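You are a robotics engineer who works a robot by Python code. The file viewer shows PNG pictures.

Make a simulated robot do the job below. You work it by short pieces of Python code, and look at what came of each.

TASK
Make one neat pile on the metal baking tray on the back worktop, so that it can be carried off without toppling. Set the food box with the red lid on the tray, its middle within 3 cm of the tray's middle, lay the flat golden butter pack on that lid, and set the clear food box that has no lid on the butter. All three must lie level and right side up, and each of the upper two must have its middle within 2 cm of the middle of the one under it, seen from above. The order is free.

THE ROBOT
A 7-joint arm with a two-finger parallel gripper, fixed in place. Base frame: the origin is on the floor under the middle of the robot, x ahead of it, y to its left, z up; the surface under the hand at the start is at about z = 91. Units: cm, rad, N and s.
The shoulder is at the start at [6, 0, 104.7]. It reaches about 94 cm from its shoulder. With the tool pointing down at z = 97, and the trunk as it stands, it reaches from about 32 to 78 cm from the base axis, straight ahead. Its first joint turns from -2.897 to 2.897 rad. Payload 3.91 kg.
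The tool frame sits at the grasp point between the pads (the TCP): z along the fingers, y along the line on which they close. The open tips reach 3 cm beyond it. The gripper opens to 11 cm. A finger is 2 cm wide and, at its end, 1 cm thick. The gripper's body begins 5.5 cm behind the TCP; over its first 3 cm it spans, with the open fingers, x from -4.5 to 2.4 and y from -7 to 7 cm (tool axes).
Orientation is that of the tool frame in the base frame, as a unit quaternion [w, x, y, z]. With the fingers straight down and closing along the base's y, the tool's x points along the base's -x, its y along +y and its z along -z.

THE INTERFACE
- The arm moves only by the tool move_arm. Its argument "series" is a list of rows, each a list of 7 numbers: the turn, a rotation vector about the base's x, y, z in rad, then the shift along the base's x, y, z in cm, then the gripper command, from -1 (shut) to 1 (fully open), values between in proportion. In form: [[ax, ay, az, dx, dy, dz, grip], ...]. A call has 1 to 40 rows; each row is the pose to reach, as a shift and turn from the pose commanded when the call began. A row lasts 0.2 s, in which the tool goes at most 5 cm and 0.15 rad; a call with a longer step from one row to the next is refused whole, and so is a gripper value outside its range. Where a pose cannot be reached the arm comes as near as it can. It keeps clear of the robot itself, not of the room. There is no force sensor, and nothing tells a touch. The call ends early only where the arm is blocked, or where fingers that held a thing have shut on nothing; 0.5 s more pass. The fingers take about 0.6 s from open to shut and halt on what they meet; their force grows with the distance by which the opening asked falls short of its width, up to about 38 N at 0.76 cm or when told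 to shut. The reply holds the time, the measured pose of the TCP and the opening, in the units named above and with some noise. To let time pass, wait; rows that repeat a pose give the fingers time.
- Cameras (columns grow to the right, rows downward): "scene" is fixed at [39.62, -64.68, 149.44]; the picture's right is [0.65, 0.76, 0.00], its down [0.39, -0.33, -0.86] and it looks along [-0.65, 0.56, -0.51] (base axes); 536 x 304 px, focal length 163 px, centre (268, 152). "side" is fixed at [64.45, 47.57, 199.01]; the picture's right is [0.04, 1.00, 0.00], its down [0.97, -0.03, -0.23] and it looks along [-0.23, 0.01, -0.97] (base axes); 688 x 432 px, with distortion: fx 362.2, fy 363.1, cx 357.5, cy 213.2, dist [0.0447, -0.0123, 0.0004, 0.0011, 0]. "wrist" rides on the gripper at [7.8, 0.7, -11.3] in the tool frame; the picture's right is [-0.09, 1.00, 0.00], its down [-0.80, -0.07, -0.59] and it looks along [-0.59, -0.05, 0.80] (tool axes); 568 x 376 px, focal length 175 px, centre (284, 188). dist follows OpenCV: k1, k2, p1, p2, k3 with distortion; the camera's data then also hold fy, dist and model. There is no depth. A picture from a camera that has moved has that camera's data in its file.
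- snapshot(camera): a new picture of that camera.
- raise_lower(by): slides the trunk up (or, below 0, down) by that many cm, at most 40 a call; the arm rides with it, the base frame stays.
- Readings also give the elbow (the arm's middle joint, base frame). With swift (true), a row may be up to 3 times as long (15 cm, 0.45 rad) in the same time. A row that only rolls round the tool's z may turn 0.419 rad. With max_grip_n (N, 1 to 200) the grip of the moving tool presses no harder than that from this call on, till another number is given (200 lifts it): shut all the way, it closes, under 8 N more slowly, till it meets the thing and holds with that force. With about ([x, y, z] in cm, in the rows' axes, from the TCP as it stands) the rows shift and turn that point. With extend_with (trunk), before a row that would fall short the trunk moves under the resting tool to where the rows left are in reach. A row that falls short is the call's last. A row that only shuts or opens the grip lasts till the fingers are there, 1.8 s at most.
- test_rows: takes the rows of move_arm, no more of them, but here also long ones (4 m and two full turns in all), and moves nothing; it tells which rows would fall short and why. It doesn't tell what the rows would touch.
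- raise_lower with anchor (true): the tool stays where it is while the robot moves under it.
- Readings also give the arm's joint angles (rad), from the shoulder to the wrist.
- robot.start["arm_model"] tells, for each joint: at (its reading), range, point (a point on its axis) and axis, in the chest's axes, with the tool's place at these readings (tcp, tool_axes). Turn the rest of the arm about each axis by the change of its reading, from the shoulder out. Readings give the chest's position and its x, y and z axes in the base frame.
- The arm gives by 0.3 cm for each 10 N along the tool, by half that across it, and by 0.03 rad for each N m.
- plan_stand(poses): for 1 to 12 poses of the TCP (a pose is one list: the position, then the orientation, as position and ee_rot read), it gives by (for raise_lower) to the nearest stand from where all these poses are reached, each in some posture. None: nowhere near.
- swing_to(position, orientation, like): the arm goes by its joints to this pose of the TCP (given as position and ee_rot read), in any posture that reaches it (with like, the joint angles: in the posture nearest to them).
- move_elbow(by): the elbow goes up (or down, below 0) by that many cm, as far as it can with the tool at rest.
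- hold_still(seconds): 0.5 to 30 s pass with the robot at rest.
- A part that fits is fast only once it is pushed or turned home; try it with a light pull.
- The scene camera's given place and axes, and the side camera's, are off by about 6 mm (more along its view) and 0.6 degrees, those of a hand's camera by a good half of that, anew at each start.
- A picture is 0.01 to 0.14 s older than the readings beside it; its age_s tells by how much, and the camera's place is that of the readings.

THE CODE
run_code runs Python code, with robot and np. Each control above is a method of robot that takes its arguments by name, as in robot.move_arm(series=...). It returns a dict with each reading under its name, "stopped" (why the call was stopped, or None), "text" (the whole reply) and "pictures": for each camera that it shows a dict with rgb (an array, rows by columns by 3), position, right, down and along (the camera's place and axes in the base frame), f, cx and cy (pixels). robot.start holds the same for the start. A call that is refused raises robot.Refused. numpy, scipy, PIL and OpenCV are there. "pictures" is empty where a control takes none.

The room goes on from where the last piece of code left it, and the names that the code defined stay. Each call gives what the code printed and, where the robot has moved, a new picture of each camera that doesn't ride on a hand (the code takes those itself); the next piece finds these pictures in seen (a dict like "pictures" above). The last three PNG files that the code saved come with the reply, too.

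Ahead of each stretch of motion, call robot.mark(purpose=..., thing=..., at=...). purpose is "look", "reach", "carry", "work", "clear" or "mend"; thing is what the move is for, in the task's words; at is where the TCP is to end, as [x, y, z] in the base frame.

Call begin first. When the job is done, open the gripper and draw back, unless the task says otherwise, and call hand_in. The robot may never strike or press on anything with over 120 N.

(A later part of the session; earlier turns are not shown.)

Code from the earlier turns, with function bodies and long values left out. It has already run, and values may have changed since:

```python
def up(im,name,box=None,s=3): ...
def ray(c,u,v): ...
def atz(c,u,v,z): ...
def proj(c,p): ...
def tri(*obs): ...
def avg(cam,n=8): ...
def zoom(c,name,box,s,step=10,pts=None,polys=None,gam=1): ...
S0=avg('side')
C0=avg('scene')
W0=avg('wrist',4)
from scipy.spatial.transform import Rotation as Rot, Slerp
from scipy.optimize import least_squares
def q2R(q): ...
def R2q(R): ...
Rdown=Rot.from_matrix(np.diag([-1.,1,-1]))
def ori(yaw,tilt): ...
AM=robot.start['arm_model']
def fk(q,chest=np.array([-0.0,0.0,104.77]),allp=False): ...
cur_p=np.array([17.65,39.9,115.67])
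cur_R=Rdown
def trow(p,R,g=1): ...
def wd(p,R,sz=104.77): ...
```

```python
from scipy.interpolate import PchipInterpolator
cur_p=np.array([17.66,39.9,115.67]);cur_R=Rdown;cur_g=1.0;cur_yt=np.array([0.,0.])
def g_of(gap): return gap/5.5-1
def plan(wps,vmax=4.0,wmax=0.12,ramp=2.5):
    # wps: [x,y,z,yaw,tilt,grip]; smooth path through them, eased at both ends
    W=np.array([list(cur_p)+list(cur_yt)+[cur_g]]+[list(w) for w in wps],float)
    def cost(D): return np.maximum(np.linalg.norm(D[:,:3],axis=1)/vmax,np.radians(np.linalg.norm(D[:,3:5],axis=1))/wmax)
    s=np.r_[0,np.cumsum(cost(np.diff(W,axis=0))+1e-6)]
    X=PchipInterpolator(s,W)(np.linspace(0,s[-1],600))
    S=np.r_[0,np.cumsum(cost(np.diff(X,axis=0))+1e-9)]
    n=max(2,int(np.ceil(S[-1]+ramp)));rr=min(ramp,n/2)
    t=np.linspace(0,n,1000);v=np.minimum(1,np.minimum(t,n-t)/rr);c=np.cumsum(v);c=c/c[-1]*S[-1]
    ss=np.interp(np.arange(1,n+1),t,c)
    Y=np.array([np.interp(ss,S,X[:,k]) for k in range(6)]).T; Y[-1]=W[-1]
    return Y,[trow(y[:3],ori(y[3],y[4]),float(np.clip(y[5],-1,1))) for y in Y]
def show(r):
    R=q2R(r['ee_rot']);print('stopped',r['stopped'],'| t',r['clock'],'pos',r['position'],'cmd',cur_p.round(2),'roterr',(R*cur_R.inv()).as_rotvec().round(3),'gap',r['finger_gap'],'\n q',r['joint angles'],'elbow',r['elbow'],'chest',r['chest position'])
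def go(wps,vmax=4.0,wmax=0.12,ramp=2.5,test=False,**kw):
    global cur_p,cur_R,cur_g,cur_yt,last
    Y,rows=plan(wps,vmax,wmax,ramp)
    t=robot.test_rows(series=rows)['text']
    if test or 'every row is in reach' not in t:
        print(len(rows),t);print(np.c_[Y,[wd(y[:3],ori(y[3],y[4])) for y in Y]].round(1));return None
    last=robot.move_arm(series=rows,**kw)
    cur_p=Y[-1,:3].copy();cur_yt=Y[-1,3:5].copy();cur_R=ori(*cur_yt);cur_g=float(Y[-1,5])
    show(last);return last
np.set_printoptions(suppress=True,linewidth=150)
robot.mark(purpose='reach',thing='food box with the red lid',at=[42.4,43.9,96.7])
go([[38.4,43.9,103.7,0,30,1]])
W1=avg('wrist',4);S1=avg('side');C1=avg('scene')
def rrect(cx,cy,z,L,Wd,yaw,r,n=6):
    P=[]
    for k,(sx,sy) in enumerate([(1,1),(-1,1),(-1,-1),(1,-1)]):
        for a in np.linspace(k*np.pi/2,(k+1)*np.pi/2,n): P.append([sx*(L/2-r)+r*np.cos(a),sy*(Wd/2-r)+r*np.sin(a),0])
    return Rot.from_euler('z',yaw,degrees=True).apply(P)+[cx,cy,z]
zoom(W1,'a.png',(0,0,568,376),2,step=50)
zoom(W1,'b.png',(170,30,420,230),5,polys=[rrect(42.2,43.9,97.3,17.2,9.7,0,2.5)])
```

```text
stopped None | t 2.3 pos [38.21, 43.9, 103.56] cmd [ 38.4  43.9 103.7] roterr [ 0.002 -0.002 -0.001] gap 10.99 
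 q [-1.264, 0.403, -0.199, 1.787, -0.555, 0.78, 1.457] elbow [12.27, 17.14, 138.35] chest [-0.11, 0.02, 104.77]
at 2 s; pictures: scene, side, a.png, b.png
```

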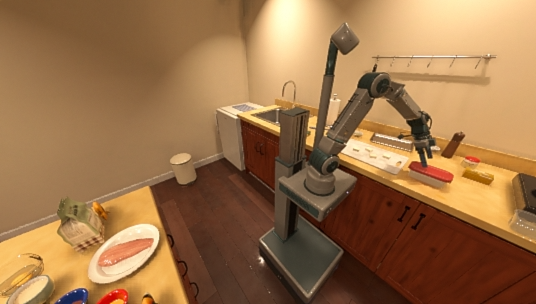

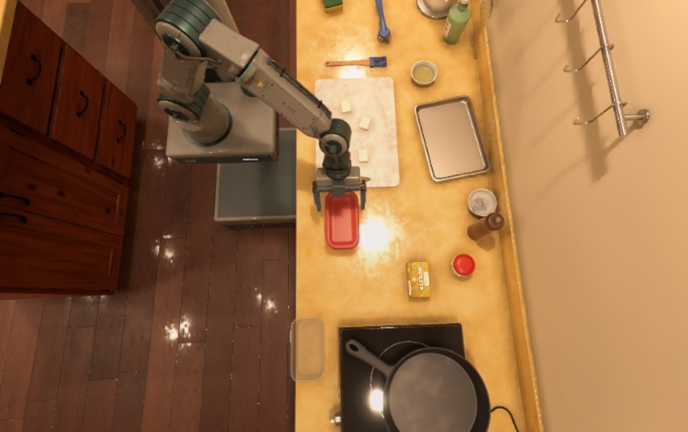

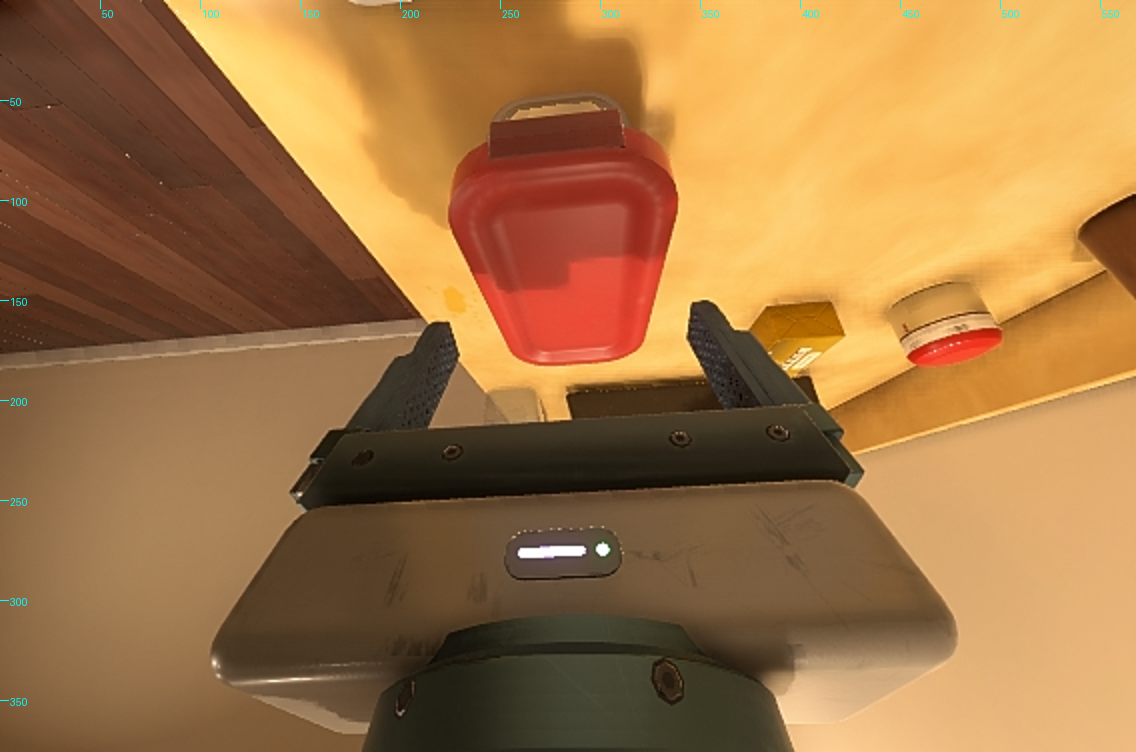

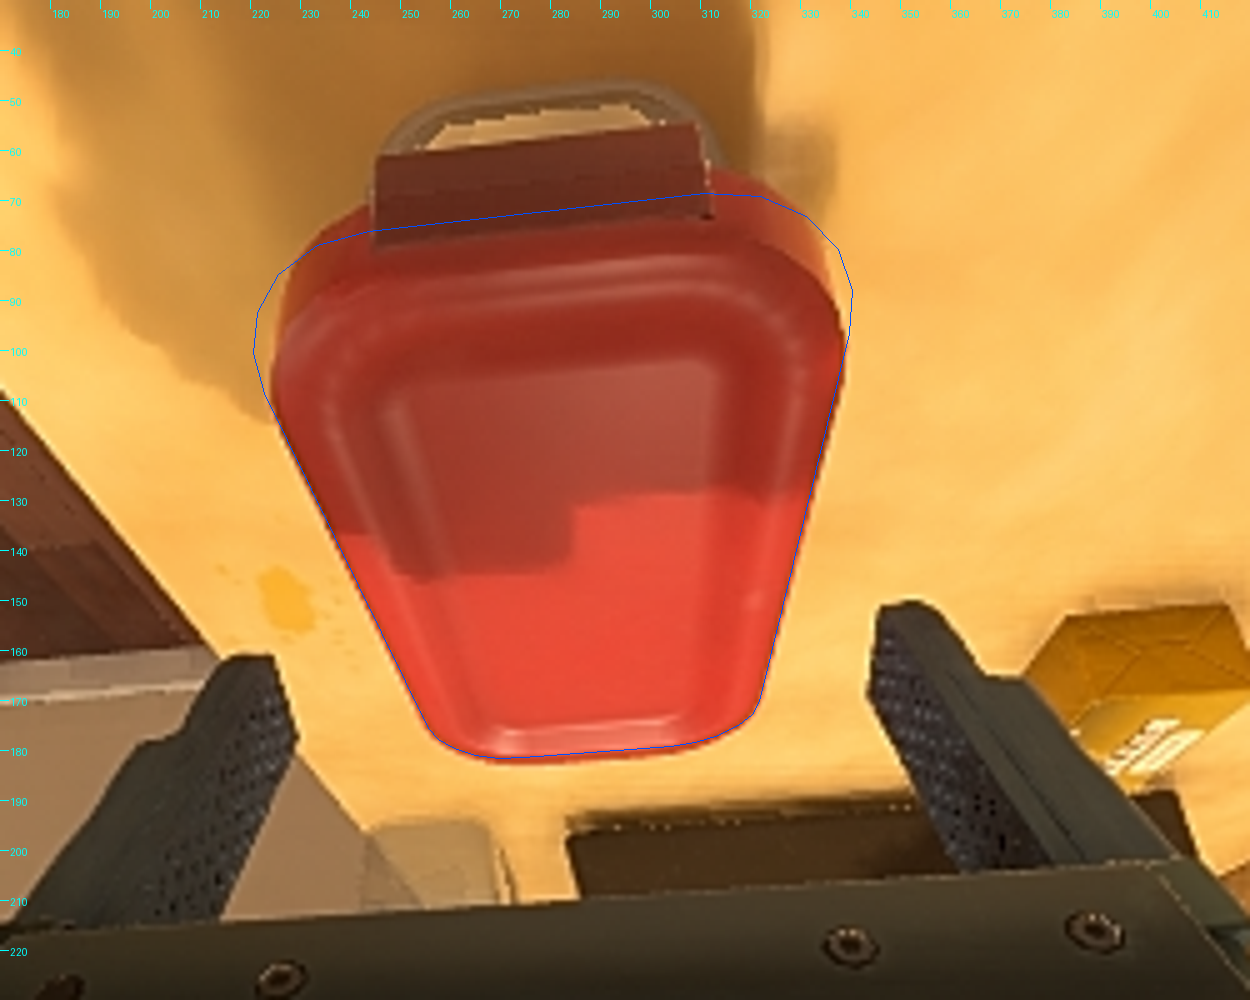

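```python
def pert(c,d,wrist=False):
    c=dict(c);A=np.array([c['right'],c['down'],c['along']]).T
    c['position']=np.array(c['position'])+A@d[:3]
    B=A@Rot.from_rotvec(d[3:6]).as_matrix();c['right'],c['down'],c['along']=B.T
    return c
V={'S':(S0,0),'C':(C0,1),'W0':(W0,2),'W1':(W1,2)}
OBS={'p1':{'S':(363.3,155.3),'W0':(343.3,126.5),'C':(386.5,155.5)},
'p2':{'S':(343.6,137.8),'W0':(312.3,94.5),'C':(373.3,155)},
'p3':{'S':(365,122.8),'W0':(359.2,53.7),'C':(368.8,148.7)},
'hole':{'S':(357.6,179.4),'W0':(328.5,158.7),'C':(398.7,163.3)},
'knob':{'S':(498.2,219.3),'W0':(517,262.5),'C':(461.3,132.5)},
'bowl':{'S':(482.3,202.3),'W0':(486,184.3),'C':(431.8,147)},
'tabBL':{'W0':(297.7,187.7),'W1':(245.2,61.2)},'tabBR':{'W0':(319.5,187.0),'W1':(309.3,54.3)},
'tabTL':{'W0':(297.5,193),'W1':(244.5,79.5)},'tabTR':{'W0':(320.3,192),'W1':(312,73.3)},
'jar':{'S':(464,264.8),'C':(472.7,158.6),'W1':(477.5,175)},
'stain':{'S':(308.8,250.3),'C':(441,196.8),'W1':(227.5,150)},
'butNL_b':{'S':(406.2,263),'C':(461.8,176.3),'W1':(383,153.3)},
'butNR_t':{'S':(428.3,261.7),'W1':(422.5,166.3)},
}
KN=[('S',[18.62,33.9,112.67],(297.9,119.8)),('S',[18.62,45.9,112.67],(344.7,118.6)),('C',[17.7,45.9,112.67],(389.0,128.2)),
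('W0',[16.74,34.44,112.67],(224.5,161)),('W0',[18.66,34.44,112.67],(229.8,178.5)),('W0',[16.74,45.44,112.67],(345.8,151.3)),('W0',[18.66,45.44,112.67],(343.3,169.3))]
def BA(verbose=True):
    global DC
    names=list(OBS);X0=np.array([tri(*[(V[k][0],*uv) for k,uv in OBS[n].items()])[0] for n in names])
    wv=[k for k in V if V[k][1]==2]
    def cams(x):
        d=x[:18].reshape(3,6);e=x[18:18+6*len(wv)].reshape(-1,6)
        return {k:pert(c,d[i]+(e[wv.index(k)] if i==2 else 0)) for k,(c,i) in V.items()},d,e
    def f(x):
        cs,d,e=cams(x);X=x[18+6*len(wv):].reshape(-1,3);r=[]
        for n,p in zip(names,X):
            for k,uv in OBS[n].items(): r+=list((proj(cs[k],p)-uv)/0.5)
        for k,p,uv in KN: r+=list((proj(cs[k],p)-uv)/0.7)
        r+=list((d/np.array([[.4,.4,.7,.007,.007,.007]]*2+[[.22,.22,.35,.004,.004,.004]])).ravel())
        r+=list((e/np.array([.05,.05,.05,.0015,.0015,.0015])).ravel())
        return np.array(r)
    s=least_squares(f,np.r_[np.zeros(18+6*len(wv)),X0.ravel()],loss='soft_l1',x_scale='jac')
    cs,DC,e=cams(s.x);X=s.x[18+6*len(wv):].reshape(-1,3)
    print(DC.round(3),s.cost)
    if verbose:
        for n,p in zip(names,X): print(n,p.round(2),{k:(proj(cs[k],p)-uv).round(1).tolist() for k,uv in OBS[n].items()})
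    return cs,dict(zip(names,X))
cs,PT=BA()
zoom(W1,'a.png',(360,130,510,210),8)
zoom(S1,'b.png',(300,170,380,260),11,pts=[np.array(last['position'])+cur_R.apply([dx,dy,3]) for dx in(-.95,.95) for dy in (-6.5,-5.5,5.5,6.5)])
zoom(S0,'c.png',(405,88,500,190),10)
```

```text
[[ 0.009  0.123  0.091 -0.003 -0.     0.003]
 [-0.022 -0.003  0.824  0.002 -0.002  0.005]
 [ 0.048 -0.08  -0.3   -0.009  0.001 -0.   ]] 10.667699705237606
p1 [21.18 50.91 93.46] {'S': [-0.1, -0.1], 'W0': [0.0, -0.1], 'C': [0.3, 0.1]}
p2 [15.2  44.97 93.59] {'S': [-0.1, 0.0], 'W0': [0.1, 0.0], 'C': [-0.2, -0.0]}
p3 [10.25 52.01 93.47] {'S': [0.2, -0.1], 'W0': [-0.1, -0.1], 'C': [0.6, 0.0]}
hole [28.53 48.87 92.19] {'S': [-0.1, -0.0], 'W0': [0.1, 0.1], 'C': [-0.2, 0.1]}
knob [ 46.15  83.85 108.29] {'S': [-0.4, 0.4], 'W0': [0.3, -0.2], 'C': [0.1, -0.1]}
bowl [37.7  85.81 93.77] {'S': [0.1, -0.1], 'W0': [-0.0, 0.1], 'C': [-0.1, 0.3]}
tabBL [33.63 41.59 95.33] {'W0': [-0.1, 0.2], 'W1': [0.0, -0.1]}
tabBR [33.18 46.33 96.17] {'W0': [-0.2, 0.1], 'W1': [0.1, -0.0]}
tabTL [34.12 41.44 96.67] {'W0': [-0.1, 0.3], 'W1': [0.0, -0.1]}
tabTR [34.42 46.58 96.39] {'W0': [0.1, -0.0], 'W1': [-0.0, 0.0]}
jar [56.05 77.59 96.85] {'S': [0.3, -0.7], 'C': [0.2, 0.1], 'W1': [-0.2, -0.0]}
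stain [49.9  33.64 91.16] {'S': [0.5, 0.4], 'C': [-0.3, -0.1], 'W1': [-0.2, 0.1]}
butNL_b [54.81 62.02 91.44] {'S': [-0.6, 0.5], 'C': [-0.2, -0.2], 'W1': [0.3, -0.0]}
butNR_t [54.84 68.05 94.83] {'S': [-0.0, 0.0], 'W1': [0.0, -0.0]}
at 2 s; pictures: a.png, b.png, c.png
```

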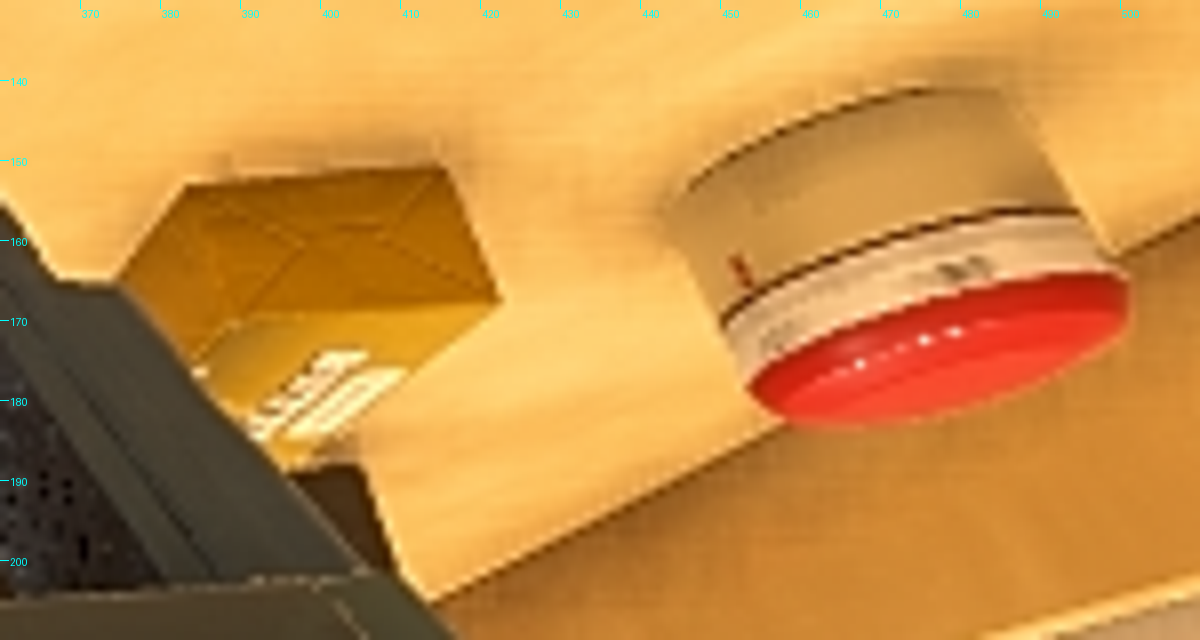

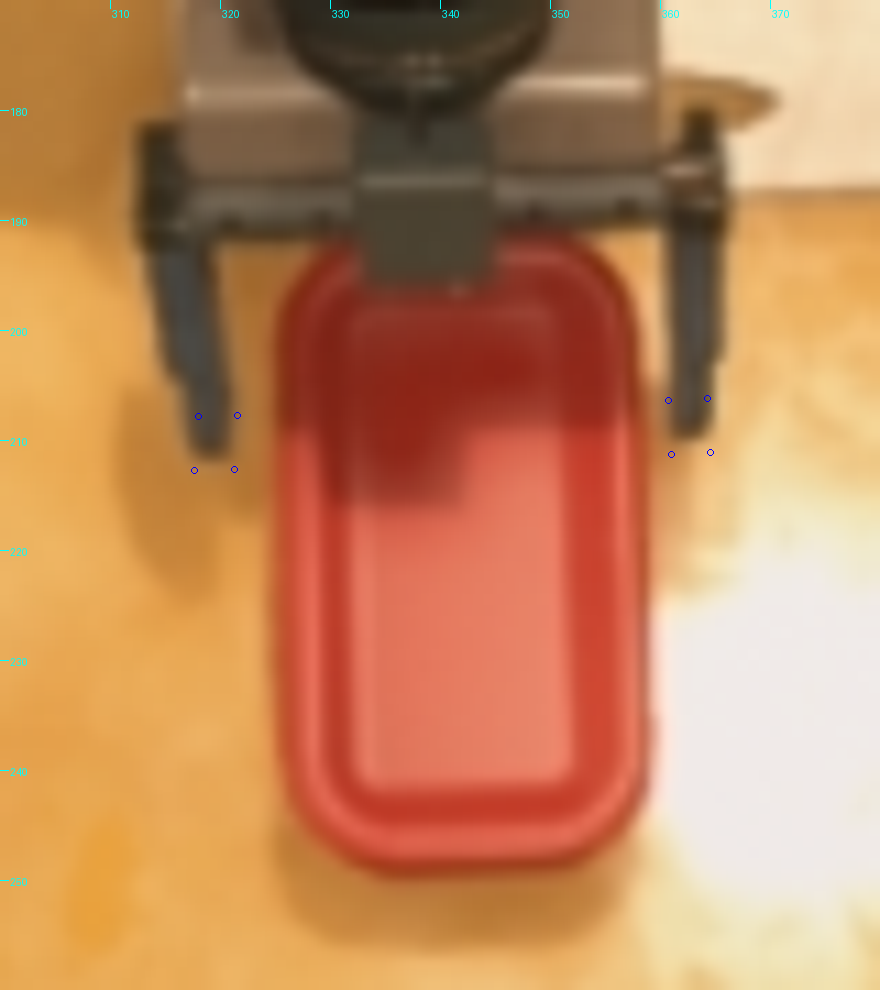

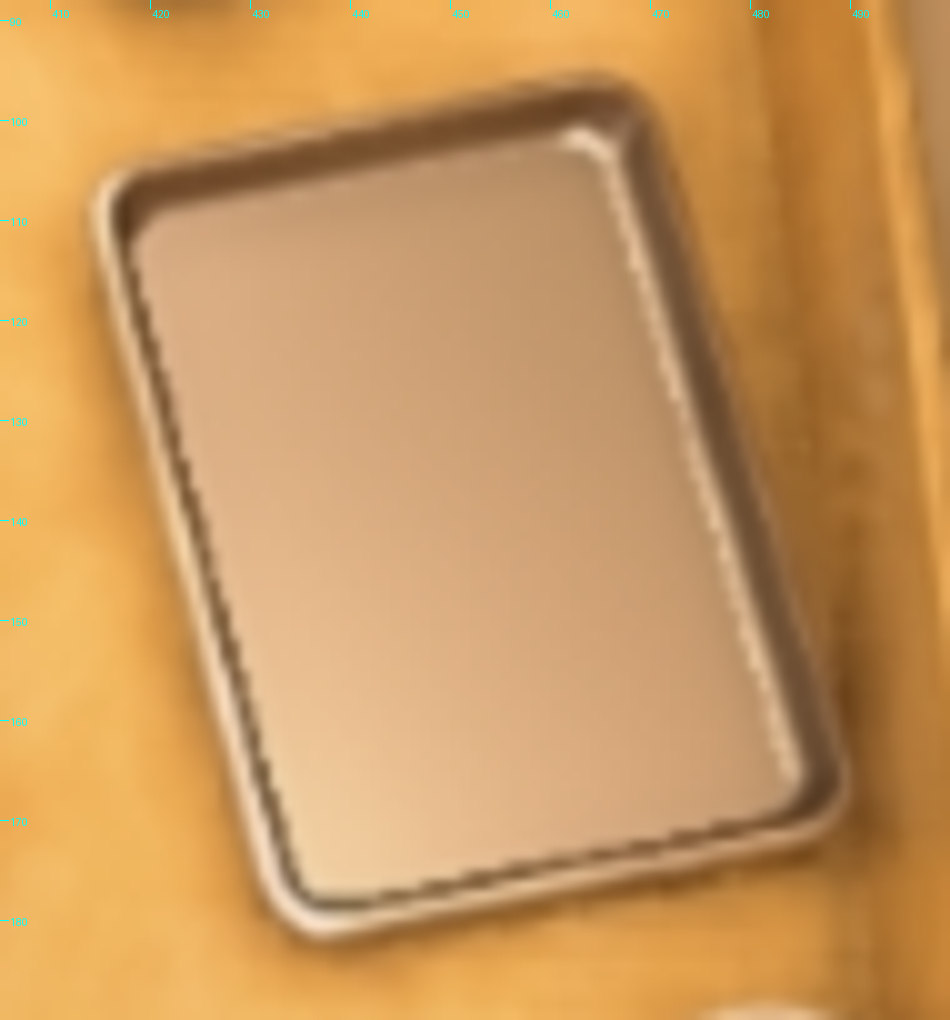

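```python
OBS['butNR_t']['W1']=(422.5,167.3)
p1=np.array([38.27,43.9,103.6])
KN+= [('S',p1+cur_R.apply([-.95,-6,3]),(319,211.8)),('S',p1+cur_R.apply([-.95,6,3]),(362.7,210))]
cs,PT=BA()
S=cs['S']
def fit_rr(obs,x0,fix={},r=2.0):
    # obs: list of (cam,[(u,v)..]) on the outline of a level rounded rectangle
    keys=['cx','cy','z','L','W','yaw','r'];free=[k for k in keys if k not in fix]
    def f(x):
        p=dict(zip(free,x));p.update(fix);res=[]
        for c,l in obs:
            uv=proj(c,rrect(p['cx'],p['cy'],p['z'],p['L'],p['W'],p['yaw'],p['r'],10));A=uv;B=np.roll(uv,-1,0)
            for q in l:
                t=np.clip(((q-A)*(B-A)).sum(1)/(((B-A)**2).sum(1)+1e-12),0,1);D=q-(A+t[:,None]*(B-A));i=np.argmin((D**2).sum(1))
                e=(B-A)[i];res.append(np.linalg.norm(D[i])*np.sign(e[0]*D[i][1]-e[1]*D[i][0]))
        return np.array(res)
    s=least_squares(f,[dict(zip(keys,x0))[k] for k in free],loss='soft_l1');p=dict(zip(free,s.x.round(2).tolist()));p.update(fix);print(p,'rms',np.sqrt((s.fun**2).mean()).round(2));return p
def Z(box,s,l): return [np.array([box[0]+x/s,box[1]+y/s]) for x,y in l]
# tray rim
trS=Z((405,88),10,[(100,250),(165,490),(250,830),(400,928),(600,885),(760,848),(820,660),(745,410),(670,170),(540,78),(350,118),(180,155)])
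trW=Z((240,0),4,[(950,0),(865,290),(790,560),(850,630),(1000,596),(1110,573),(1220,490),(1300,362)])
trC=Z((330,90),9,[(420,480),(560,520),(700,557),(750,510),(700,450),(560,417),(450,392),(380,415)])
TR=fit_rr([(S,trS),(cs['W0'],trW),(cs['C'],trC)],[15.7,79,93,26,18.5,9,1.5],{'r':1.5})
flS=Z((405,88),10,[(200,205),(520,148),(625,250),(700,490),(770,730)])
flW=Z((240,0),4,[(850,590),(1080,535),(1150,470),(1300,215)])
for z in (91.3,91.6): fit_rr([(S,flS),(cs['W0'],flW)],[15.7,79,91.3,24,16,9,1],{'r':1,'cx':TR['cx'],'cy':TR['cy'],'z':z,'yaw':TR['yaw']})
# lid outline
lS=Z((310,180),8,[(121,200),(121,300),(124,450),(230,558),(290,555),(394,450),(390,300),(386,190),(300,87),(210,89),(143,118),(365,113),(150,528),(372,522)])
lW=Z((170,30),5,[(282,425),(335,533),(420,715),(520,765),(650,754),(765,690),(810,490),(838,385),(450,751),(730,735),(272,385),(845,345),(300,310),(805,268),(450,250),(650,230)])
LID=fit_rr([(S,lS),(cs['W1'],lW)],[42.2,43.9,97.3,17.2,9.7,0,2.5])
print('bottom near edge',[atz(cs['W1'],*Z((170,30),5,[p])[0],91.1).round(2) for p in [(480,89),(610,77),(380,155),(712,140)]])
print('bottom W0',[atz(cs['W0'],*Z((170,130),5,[p])[0],91.1).round(2) for p in [(660,262),(720,260)]])
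```

```text
[[ 0.028  0.119  0.162 -0.003 -0.     0.003]
 [-0.01   0.001  0.871  0.002 -0.002  0.005]
 [ 0.045 -0.073 -0.309 -0.009  0.002 -0.   ]] 10.952338581866943
p1 [21.17 50.93 93.46] {'S': [-0.1, -0.1], 'W0': [0.1, -0.1], 'C': [0.3, 0.2]}
p2 [15.19 44.99 93.59] {'S': [-0.1, 0.0], 'W0': [0.1, 0.0], 'C': [-0.2, -0.0]}
p3 [10.24 52.03 93.47] {'S': [0.2, -0.1], 'W0': [-0.1, -0.1], 'C': [0.6, 0.0]}
hole [28.52 48.88 92.2 ] {'S': [-0.1, -0.0], 'W0': [0.1, 0.1], 'C': [-0.2, 0.1]}
knob [ 46.12  83.85 108.32] {'S': [-0.4, 0.4], 'W0': [0.3, -0.2], 'C': [0.1, -0.1]}
bowl [37.68 85.81 93.8 ] {'S': [0.1, -0.1], 'W0': [-0.0, 0.1], 'C': [-0.1, 0.2]}
tabBL [33.62 41.6  95.35] {'W0': [-0.1, 0.2], 'W1': [0.0, -0.1]}
tabBR [33.17 46.34 96.18] {'W0': [-0.2, 0.1], 'W1': [0.1, -0.0]}
tabTL [34.11 41.45 96.68] {'W0': [-0.1, 0.3], 'W1': [0.0, -0.1]}
tabTR [34.4  46.59 96.41] {'W0': [0.1, -0.0], 'W1': [-0.0, 0.0]}
jar [56.01 77.61 96.86] {'S': [0.4, -0.7], 'C': [0.1, 0.0], 'W1': [-0.2, -0.0]}
stain [49.87 33.67 91.17] {'S': [0.4, 0.4], 'C': [-0.3, -0.1], 'W1': [-0.2, 0.1]}
butNL_b [54.78 62.04 91.45] {'S': [-0.6, 0.5], 'C': [-0.2, -0.2], 'W1': [0.3, -0.0]}
butNR_t [54.83 68.02 95.03] {'S': [-0.1, 0.1], 'W1': [0.1, -0.0]}
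{'cx': 16.01, 'cy': 78.89, 'z': 92.55, 'L': 26.84, 'W': 19.04, 'yaw': 9.71, 'r': 1.5} rms 0.7
{'L': 23.72, 'W': 15.31, 'r': 1, 'cx': 16.01, 'cy': 78.89, 'z': 91.3, 'yaw': 9.71} rms 0.82
{'L': 23.35, 'W': 14.72, 'r': 1, 'cx': 16.01, 'cy': 78.89, 'z': 91.6, 'yaw': 9.71} rms 1.09
{'cx': 42.19, 'cy': 43.98, 'z': 97.71, 'L': 17.2, 'W': 9.53, 'yaw': -0.26, 'r': 2.97} rms 0.34
bottom near edge [array([35.14, 42.97, 91.1 ]), array([35.2, 45.4, 91.1]), array([36.08, 40.82, 91.1 ]), array([36.5 , 47.38, 91.1 ])]
bottom W0 [array([35.2 , 42.91, 91.1 ]), array([35.35, 45.92, 91.1 ])]
at 2 s; pictures: none, as the robot has not moved
```

```python
robot.mark(purpose='reach',thing='food box with the red lid',at=[42.3,43.95,97.15])
go([[42.3,43.95,97.15,0,30,1]],vmax=2.5,ramp=2)
def grip(g,**kw):
    global cur_g,last
    last=robot.move_arm(series=[[0,0,0,0,0,0,float(g)]],**kw);cur_g=g;show(last);return last
if last['stopped'] is None:
    W2=avg('wrist',3)
    grip(-1,max_grip_n=22)
W3=avg('wrist',3);pick1=last
def WC(c): return pert(c,DC[2])
pl=[rrect(42.19,43.98,97.71,17.2,9.53,-.26,2.97)]
zoom(WC(W2),'a.png',(84,0,484,260),3,step=50,polys=pl)
zoom(WC(W3),'b.png',(84,0,484,260),3,step=50,polys=pl)
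```

```text
stopped None | t 3.8 pos [42.26, 43.78, 97.04] cmd [42.3  43.95 97.15] roterr [ 0.003  0.004 -0.005] gap 10.99 
 q [-1.203, 0.541, -0.223, 1.778, -0.576, 0.628, 1.466] elbow [14.91, 21.04, 135.69] chest [-0.08, 0.02, 104.77]
stopped None | t 5.3 pos [42.28, 43.79, 97.03] cmd [42.3  43.95 97.15] roterr [ 0.004 -0.    -0.001] gap 9.73 
 q [-1.203, 0.541, -0.223, 1.778, -0.576, 0.627, 1.466] elbow [14.91, 21.04, 135.69] chest [-0.09, 0.03, 104.77]
at 5 s; pictures: scene, side, a.png, b.png
```

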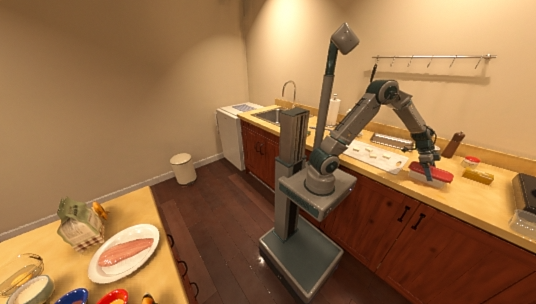

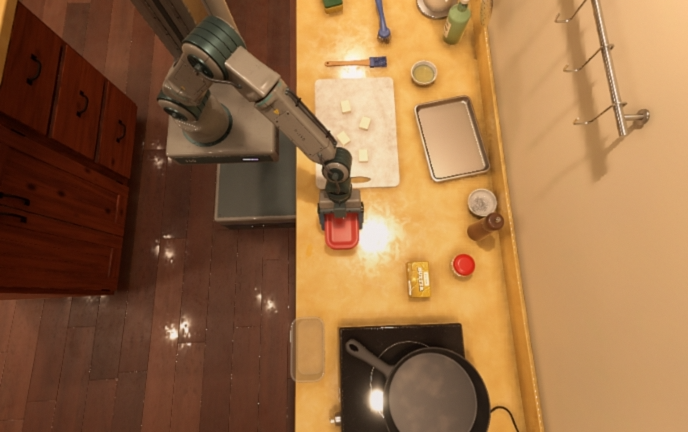

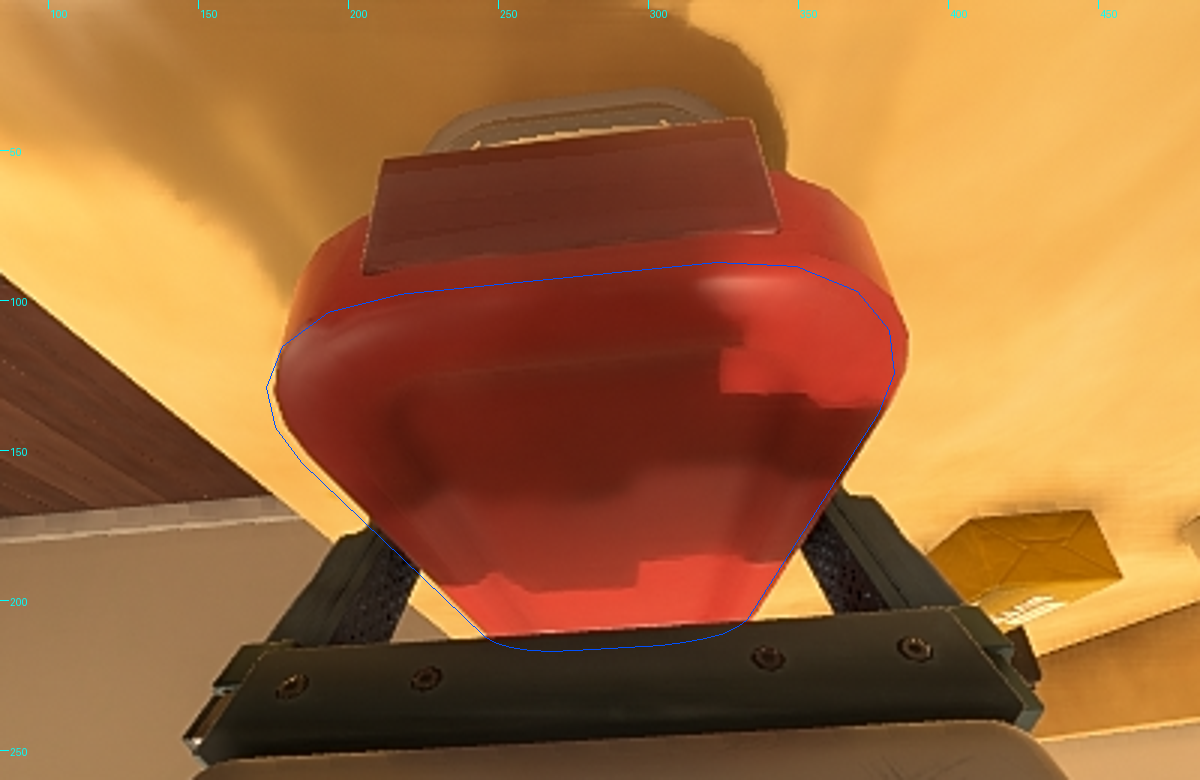

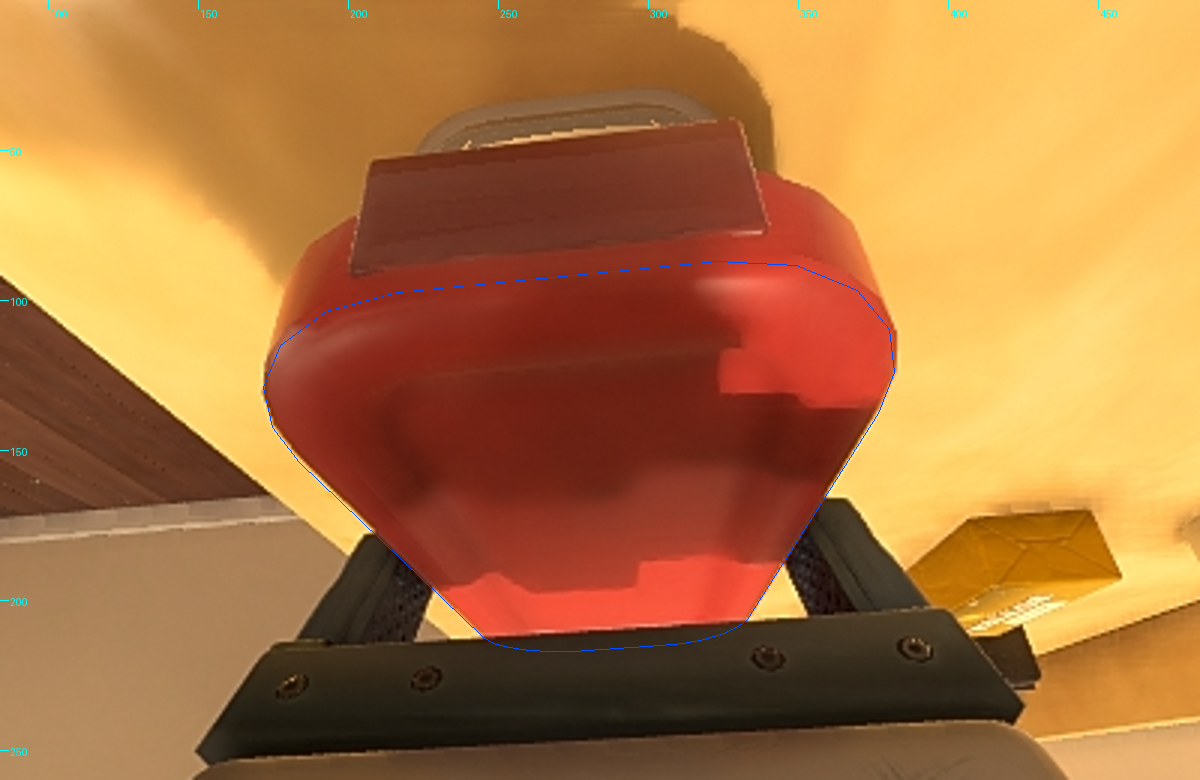

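```python
robot.mark(purpose='carry',thing='food box with the red lid',at=[16.0,78.9,97.4])
go([[42.0,44.5,102.5,0,30,-1]],vmax=2.5,ramp=2)
W4=avg('wrist',3);C4=avg('scene',4)
zoom(WC(W4),'a.png',(84,0,484,260),3,step=50)
zoom(C4,'b.png',(385,125,485,205),10)
go([[31,61,104,48,30,-1],[16.0,78.9,100.5,99.7,30,-1]],test=True)
```

```text
stopped None | t 6.7 pos [42.07, 44.57, 102.44] cmd [ 42.   44.5 102.5] roterr [ 0.002  0.002 -0.001] gap 9.73 
 q [-1.19, 0.471, -0.192, 1.71, -0.532, 0.754, 1.388] elbow [14.02, 18.71, 137.04] chest [-0.08, 0.04, 104.77]
18 every row is in reach
[[ 41.7  44.9 102.6   1.3  30.   -1.   53.8]
 [ 40.9  46.3 102.9   5.2  30.   -1.   54. ]
 [ 39.7  48.4 103.2  11.3  30.   -1.   54.5]
 [ 38.2  50.6 103.5  17.7  30.   -1.   55.1]
 [ 36.8  52.8 103.7  24.2  30.   -1.   55.7]
 [ 35.3  55.  103.9  30.6  30.   -1.   56.4]
 [ 33.7  57.2 104.   37.   30.   -1.   57.2]
 [ 32.1  59.4 104.   43.5  30.   -1.   58.2]
 [ 30.5  61.7 104.   49.9  30.   -1.   59.2]
 [ 28.8  63.9 103.9  56.3  30.   -1.   60.3]
 [ 27.1  66.1 103.7  62.8  30.   -1.   61.6]
 [ 25.3  68.3 103.3  69.2  30.   -1.   62.9]
 [ 23.4  70.6 102.9  75.6  30.   -1.   64.4]
 [ 21.5  72.8 102.4  82.1  30.   -1.   66. ]
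 [ 19.5  75.  101.7  88.5  30.   -1.   67.7]
 [ 17.6  77.1 101.1  94.6  30.   -1.   69.5]
 [ 16.4  78.5 100.6  98.4  30.   -1.   70.7]
 [ 16.   78.9 100.5  99.7  30.   -1.   71.1]]
at 7 s; pictures: scene, side, a.png, b.png
```

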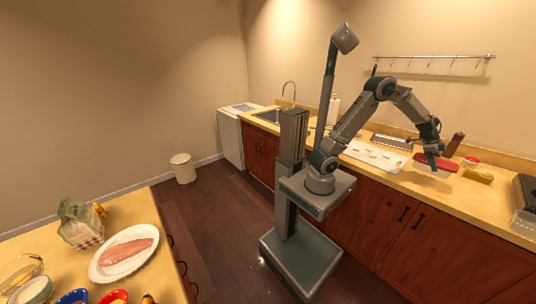

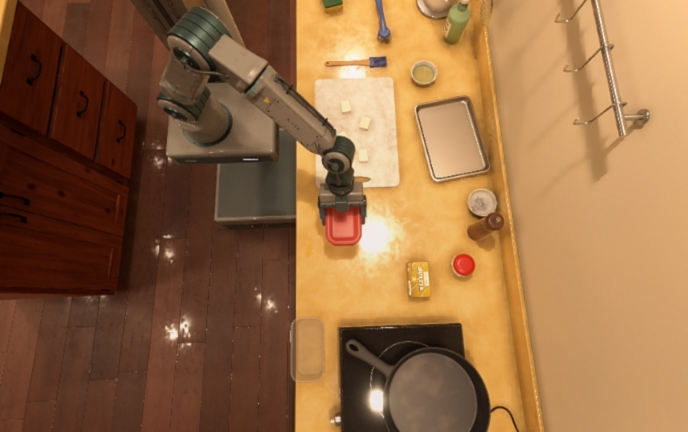

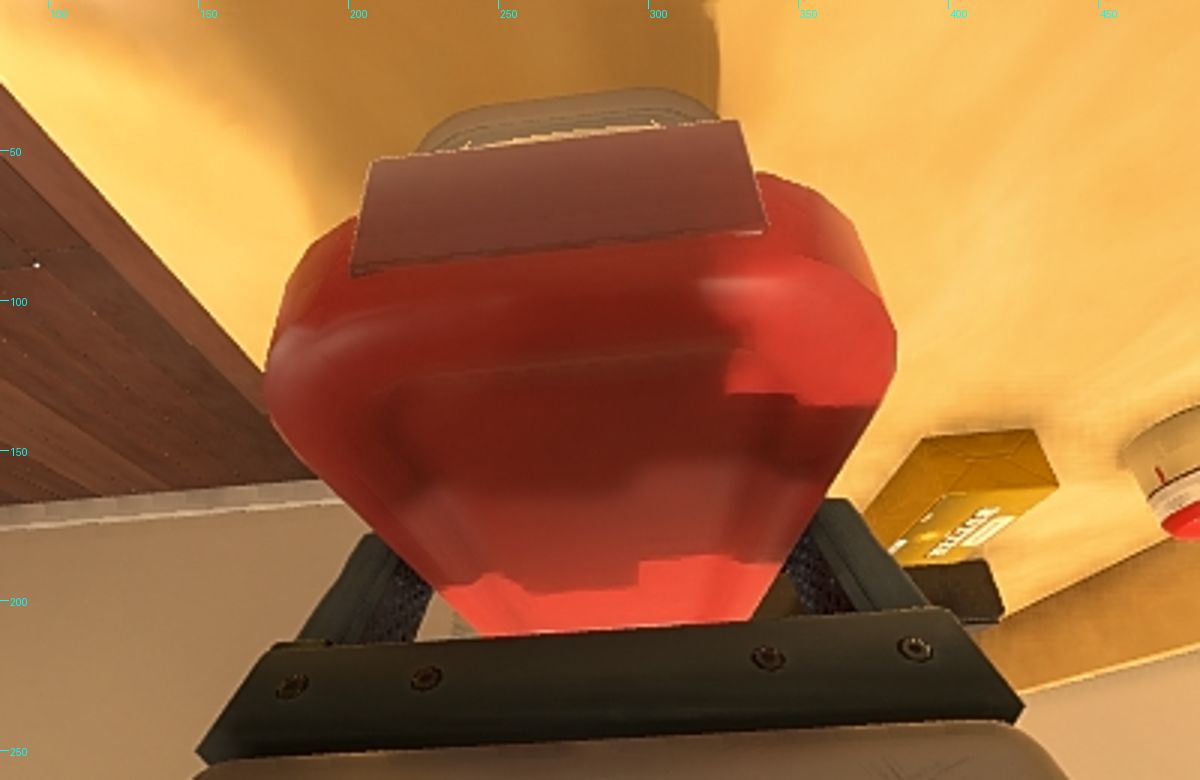

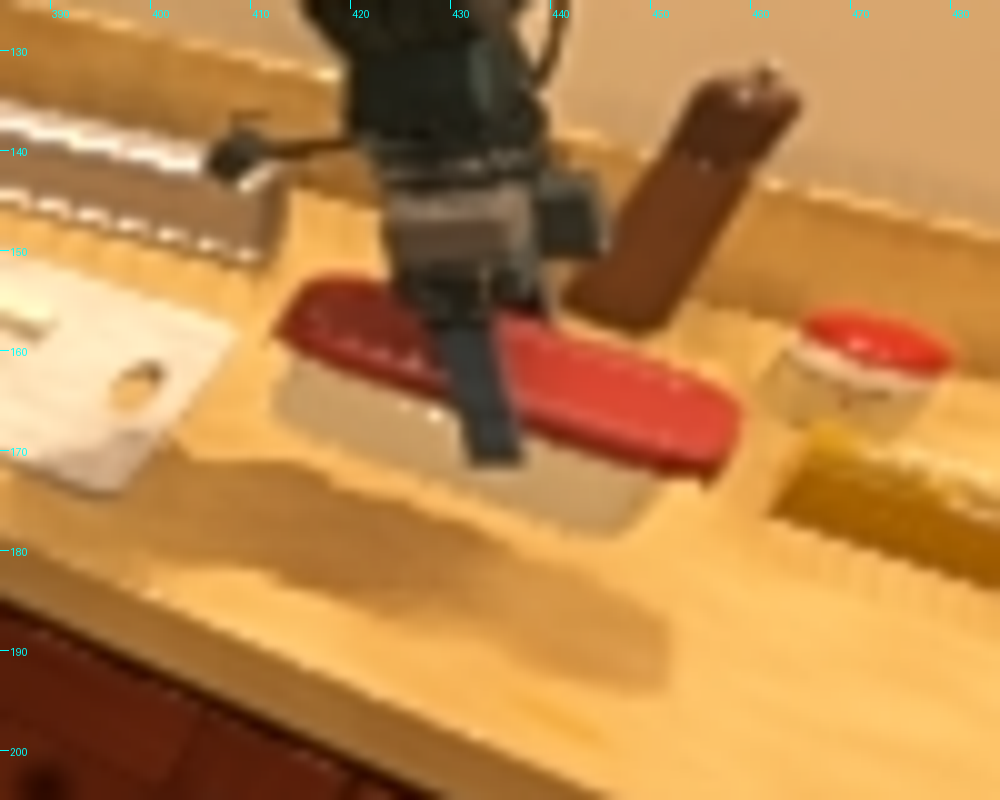

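```python
robot.mark(purpose='carry',thing='food box with the red lid',at=[16.0,78.9,97.4])
go([[31,61,104,48,30,-1],[16.0,78.9,100.5,99.7,30,-1]])
W5=avg('wrist',3);C5=avg('scene',6);S5=avg('side',6)
def SC(c): return pert(c,DC[0])
def CC(c): return pert(c,DC[1])
trp=[rrect(16.01,78.89,92.55,26.84,19.04,9.71,1.5),rrect(16.01,78.89,91.3,23.7,15.3,9.71,1)]
zoom(WC(W5),'a.png',(0,0,568,260),2,step=50,polys=trp)
zoom(SC(S5),'b.png',(395,80,510,195),9)
zoom(C5,'c.png',(350,95,440,165),11)
```

```text
stopped None | t 10.8 pos [15.89, 78.86, 100.41] cmd [ 16.   78.9 100.5] roterr [ 0.005  0.002 -0.002] gap 9.73 
 q [-1.204, 1.086, 0.599, 0.728, -0.435, 0.913, -0.18] elbow [16.52, 33.11, 120.01] chest [-0.09, 0.05, 104.77]
at 11 s; pictures: scene, side, a.png, b.png, c.png
```

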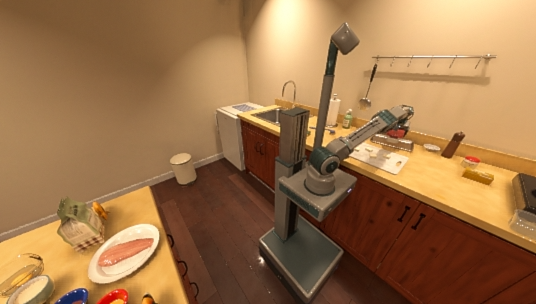

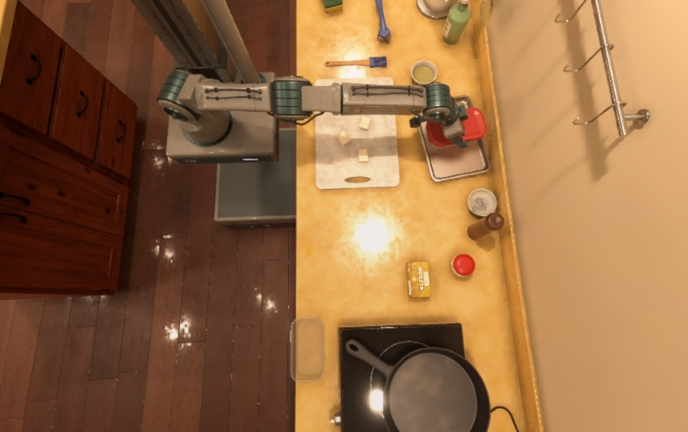

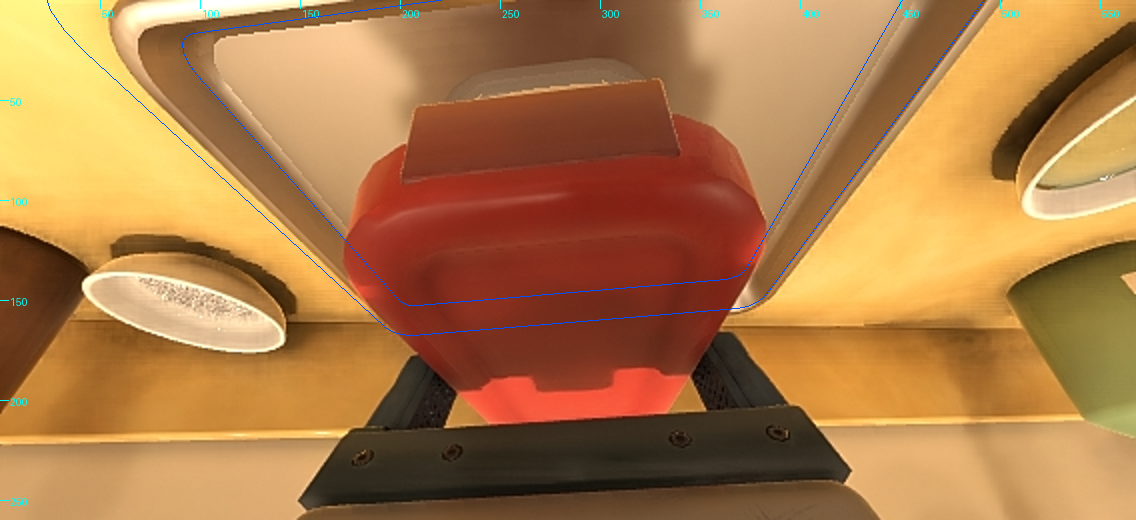

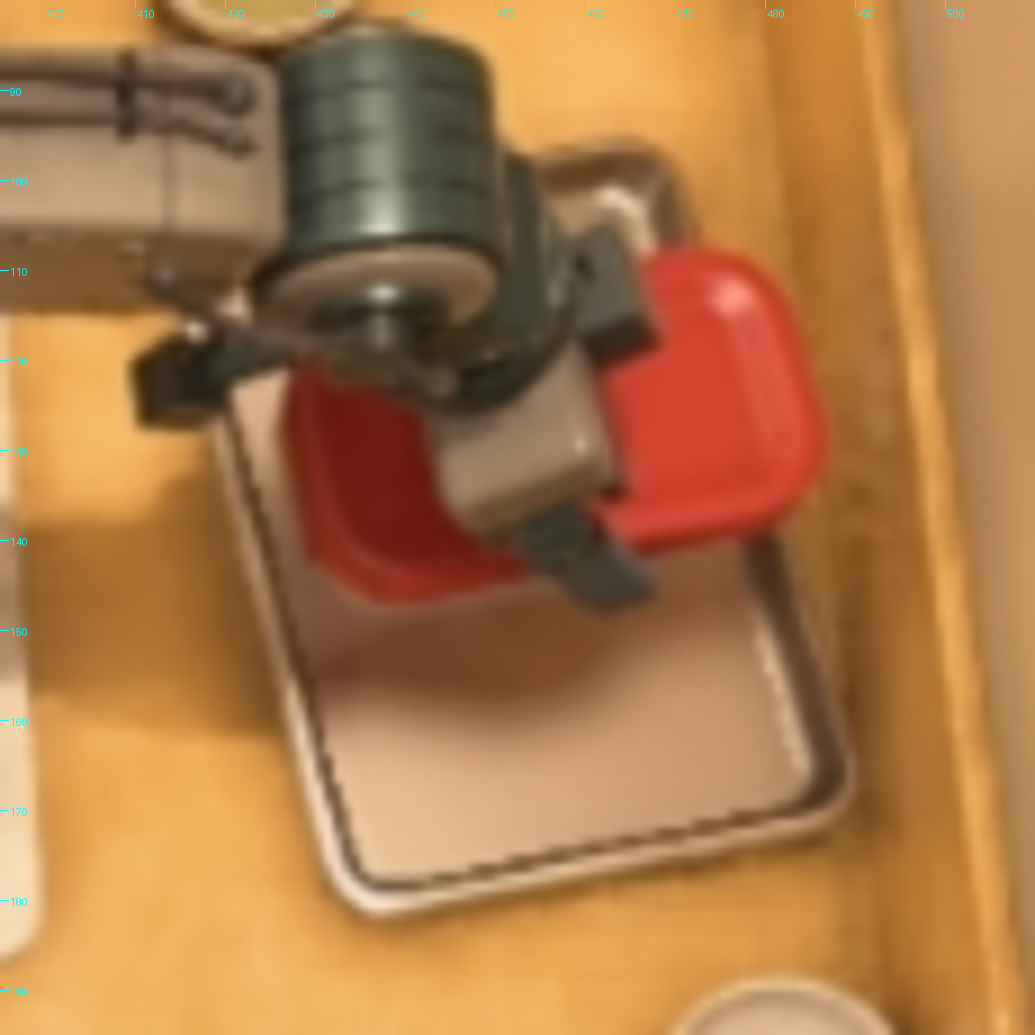

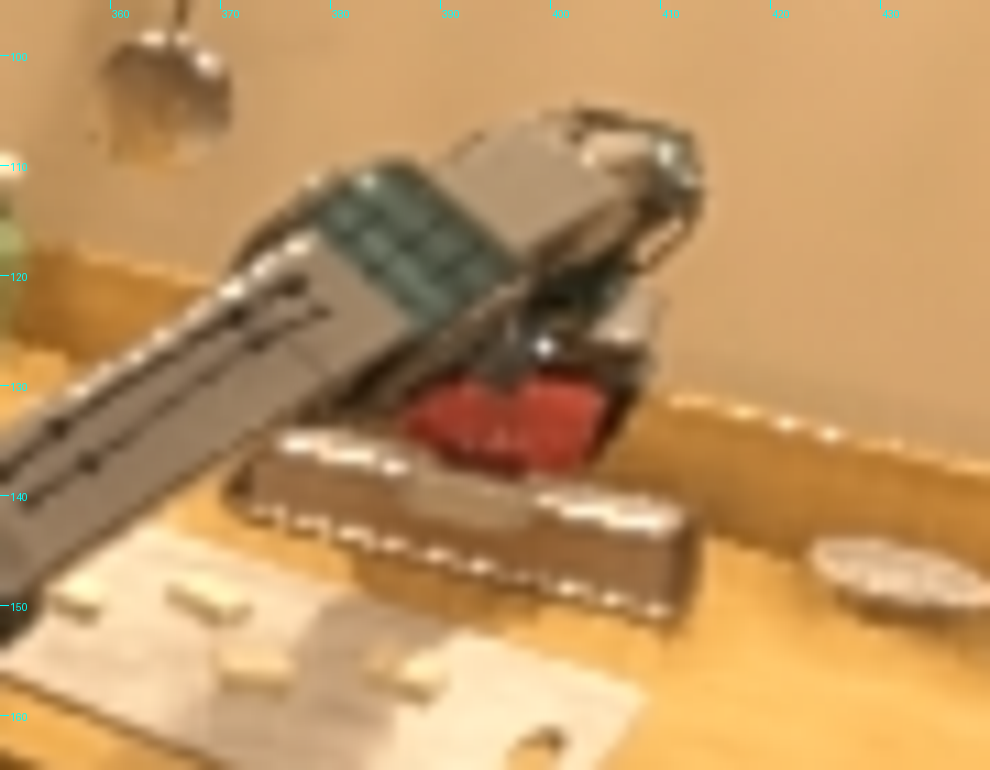

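```python
w5=WC(W5)
tr5=Z((0,0),2,[(112,45),(200,145),(330,275),(790,275),(900,135),(990,15),(740,314)])
TR=fit_rr([(S,trS),(cs['W0'],trW),(cs['C'],trC),(w5,tr5)],[15.7,79,93,26,18.5,9,1.5],{'r':1.5})
fl5=Z((0,0),2,[(250,31),(400,12),(225,78),(330,215),(790,170),(880,20)])
FL=fit_rr([(S,flS),(cs['W0'],flW),(w5,fl5)],[15.7,79,91.3,24,16,9,1],{'r':1})
FL=fit_rr([(S,flS),(cs['W0'],flW),(w5,fl5)],[15.7,79,91.3,24,16,9,1],{'r':1,'z':91.3})
u=np.array([np.cos(np.radians(99.7)),np.sin(np.radians(99.7)),0]);v=np.array([u[1],-u[0],0])
for z in (91.1,91.4): print([( ((atz(w5,*q,z)-last['position'])@u).round(2), ((atz(w5,*q,z)-last['position'])@v).round(2)) for q in fl5])
zoom(w5,'a.png',(30,0,330,200),4,step=50)
zoom(w5,'b.png',(300,0,568,230),4,step=50)
zoom(SC(S5),'c.png',(395,80,510,195),9,polys=[rrect(15.9,78.8,101.1,17.2,9.6,99.7,2.97),rrect(15.9,78.8,91.3,14,6.8,99.7,1.8)])
```

```text
{'cx': 15.58, 'cy': 78.95, 'z': 92.43, 'L': 27.21, 'W': 19.27, 'yaw': 8.71, 'r': 1.5} rms 1.46
{'cx': 15.95, 'cy': 79.39, 'z': 90.72, 'L': 23.58, 'W': 15.39, 'yaw': 8.67, 'r': 1} rms 1.21
{'cx': 16.0, 'cy': 79.02, 'L': 22.73, 'W': 15.03, 'yaw': 8.55, 'r': 1, 'z': 91.3} rms 1.36
[(np.float64(-7.45), np.float64(9.29)), (np.float64(-7.42), np.float64(4.29)), (np.float64(-6.35), np.float64(11.3)), (np.float64(-0.37), np.float64(11.78)), (np.float64(-0.24), np.float64(-11.21)), (np.float64(-5.68), np.float64(-11.5))]
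[(np.float64(-7.56), np.float64(9.09)), (np.float64(-7.53), np.float64(4.19)), (np.float64(-6.48), np.float64(11.06)), (np.float64(-0.62), np.float64(11.54)), (np.float64(-0.49), np.float64(-11.0)), (np.float64(-5.82), np.float64(-11.29))]
at 11 s; pictures: a.png, b.png, c.png
```

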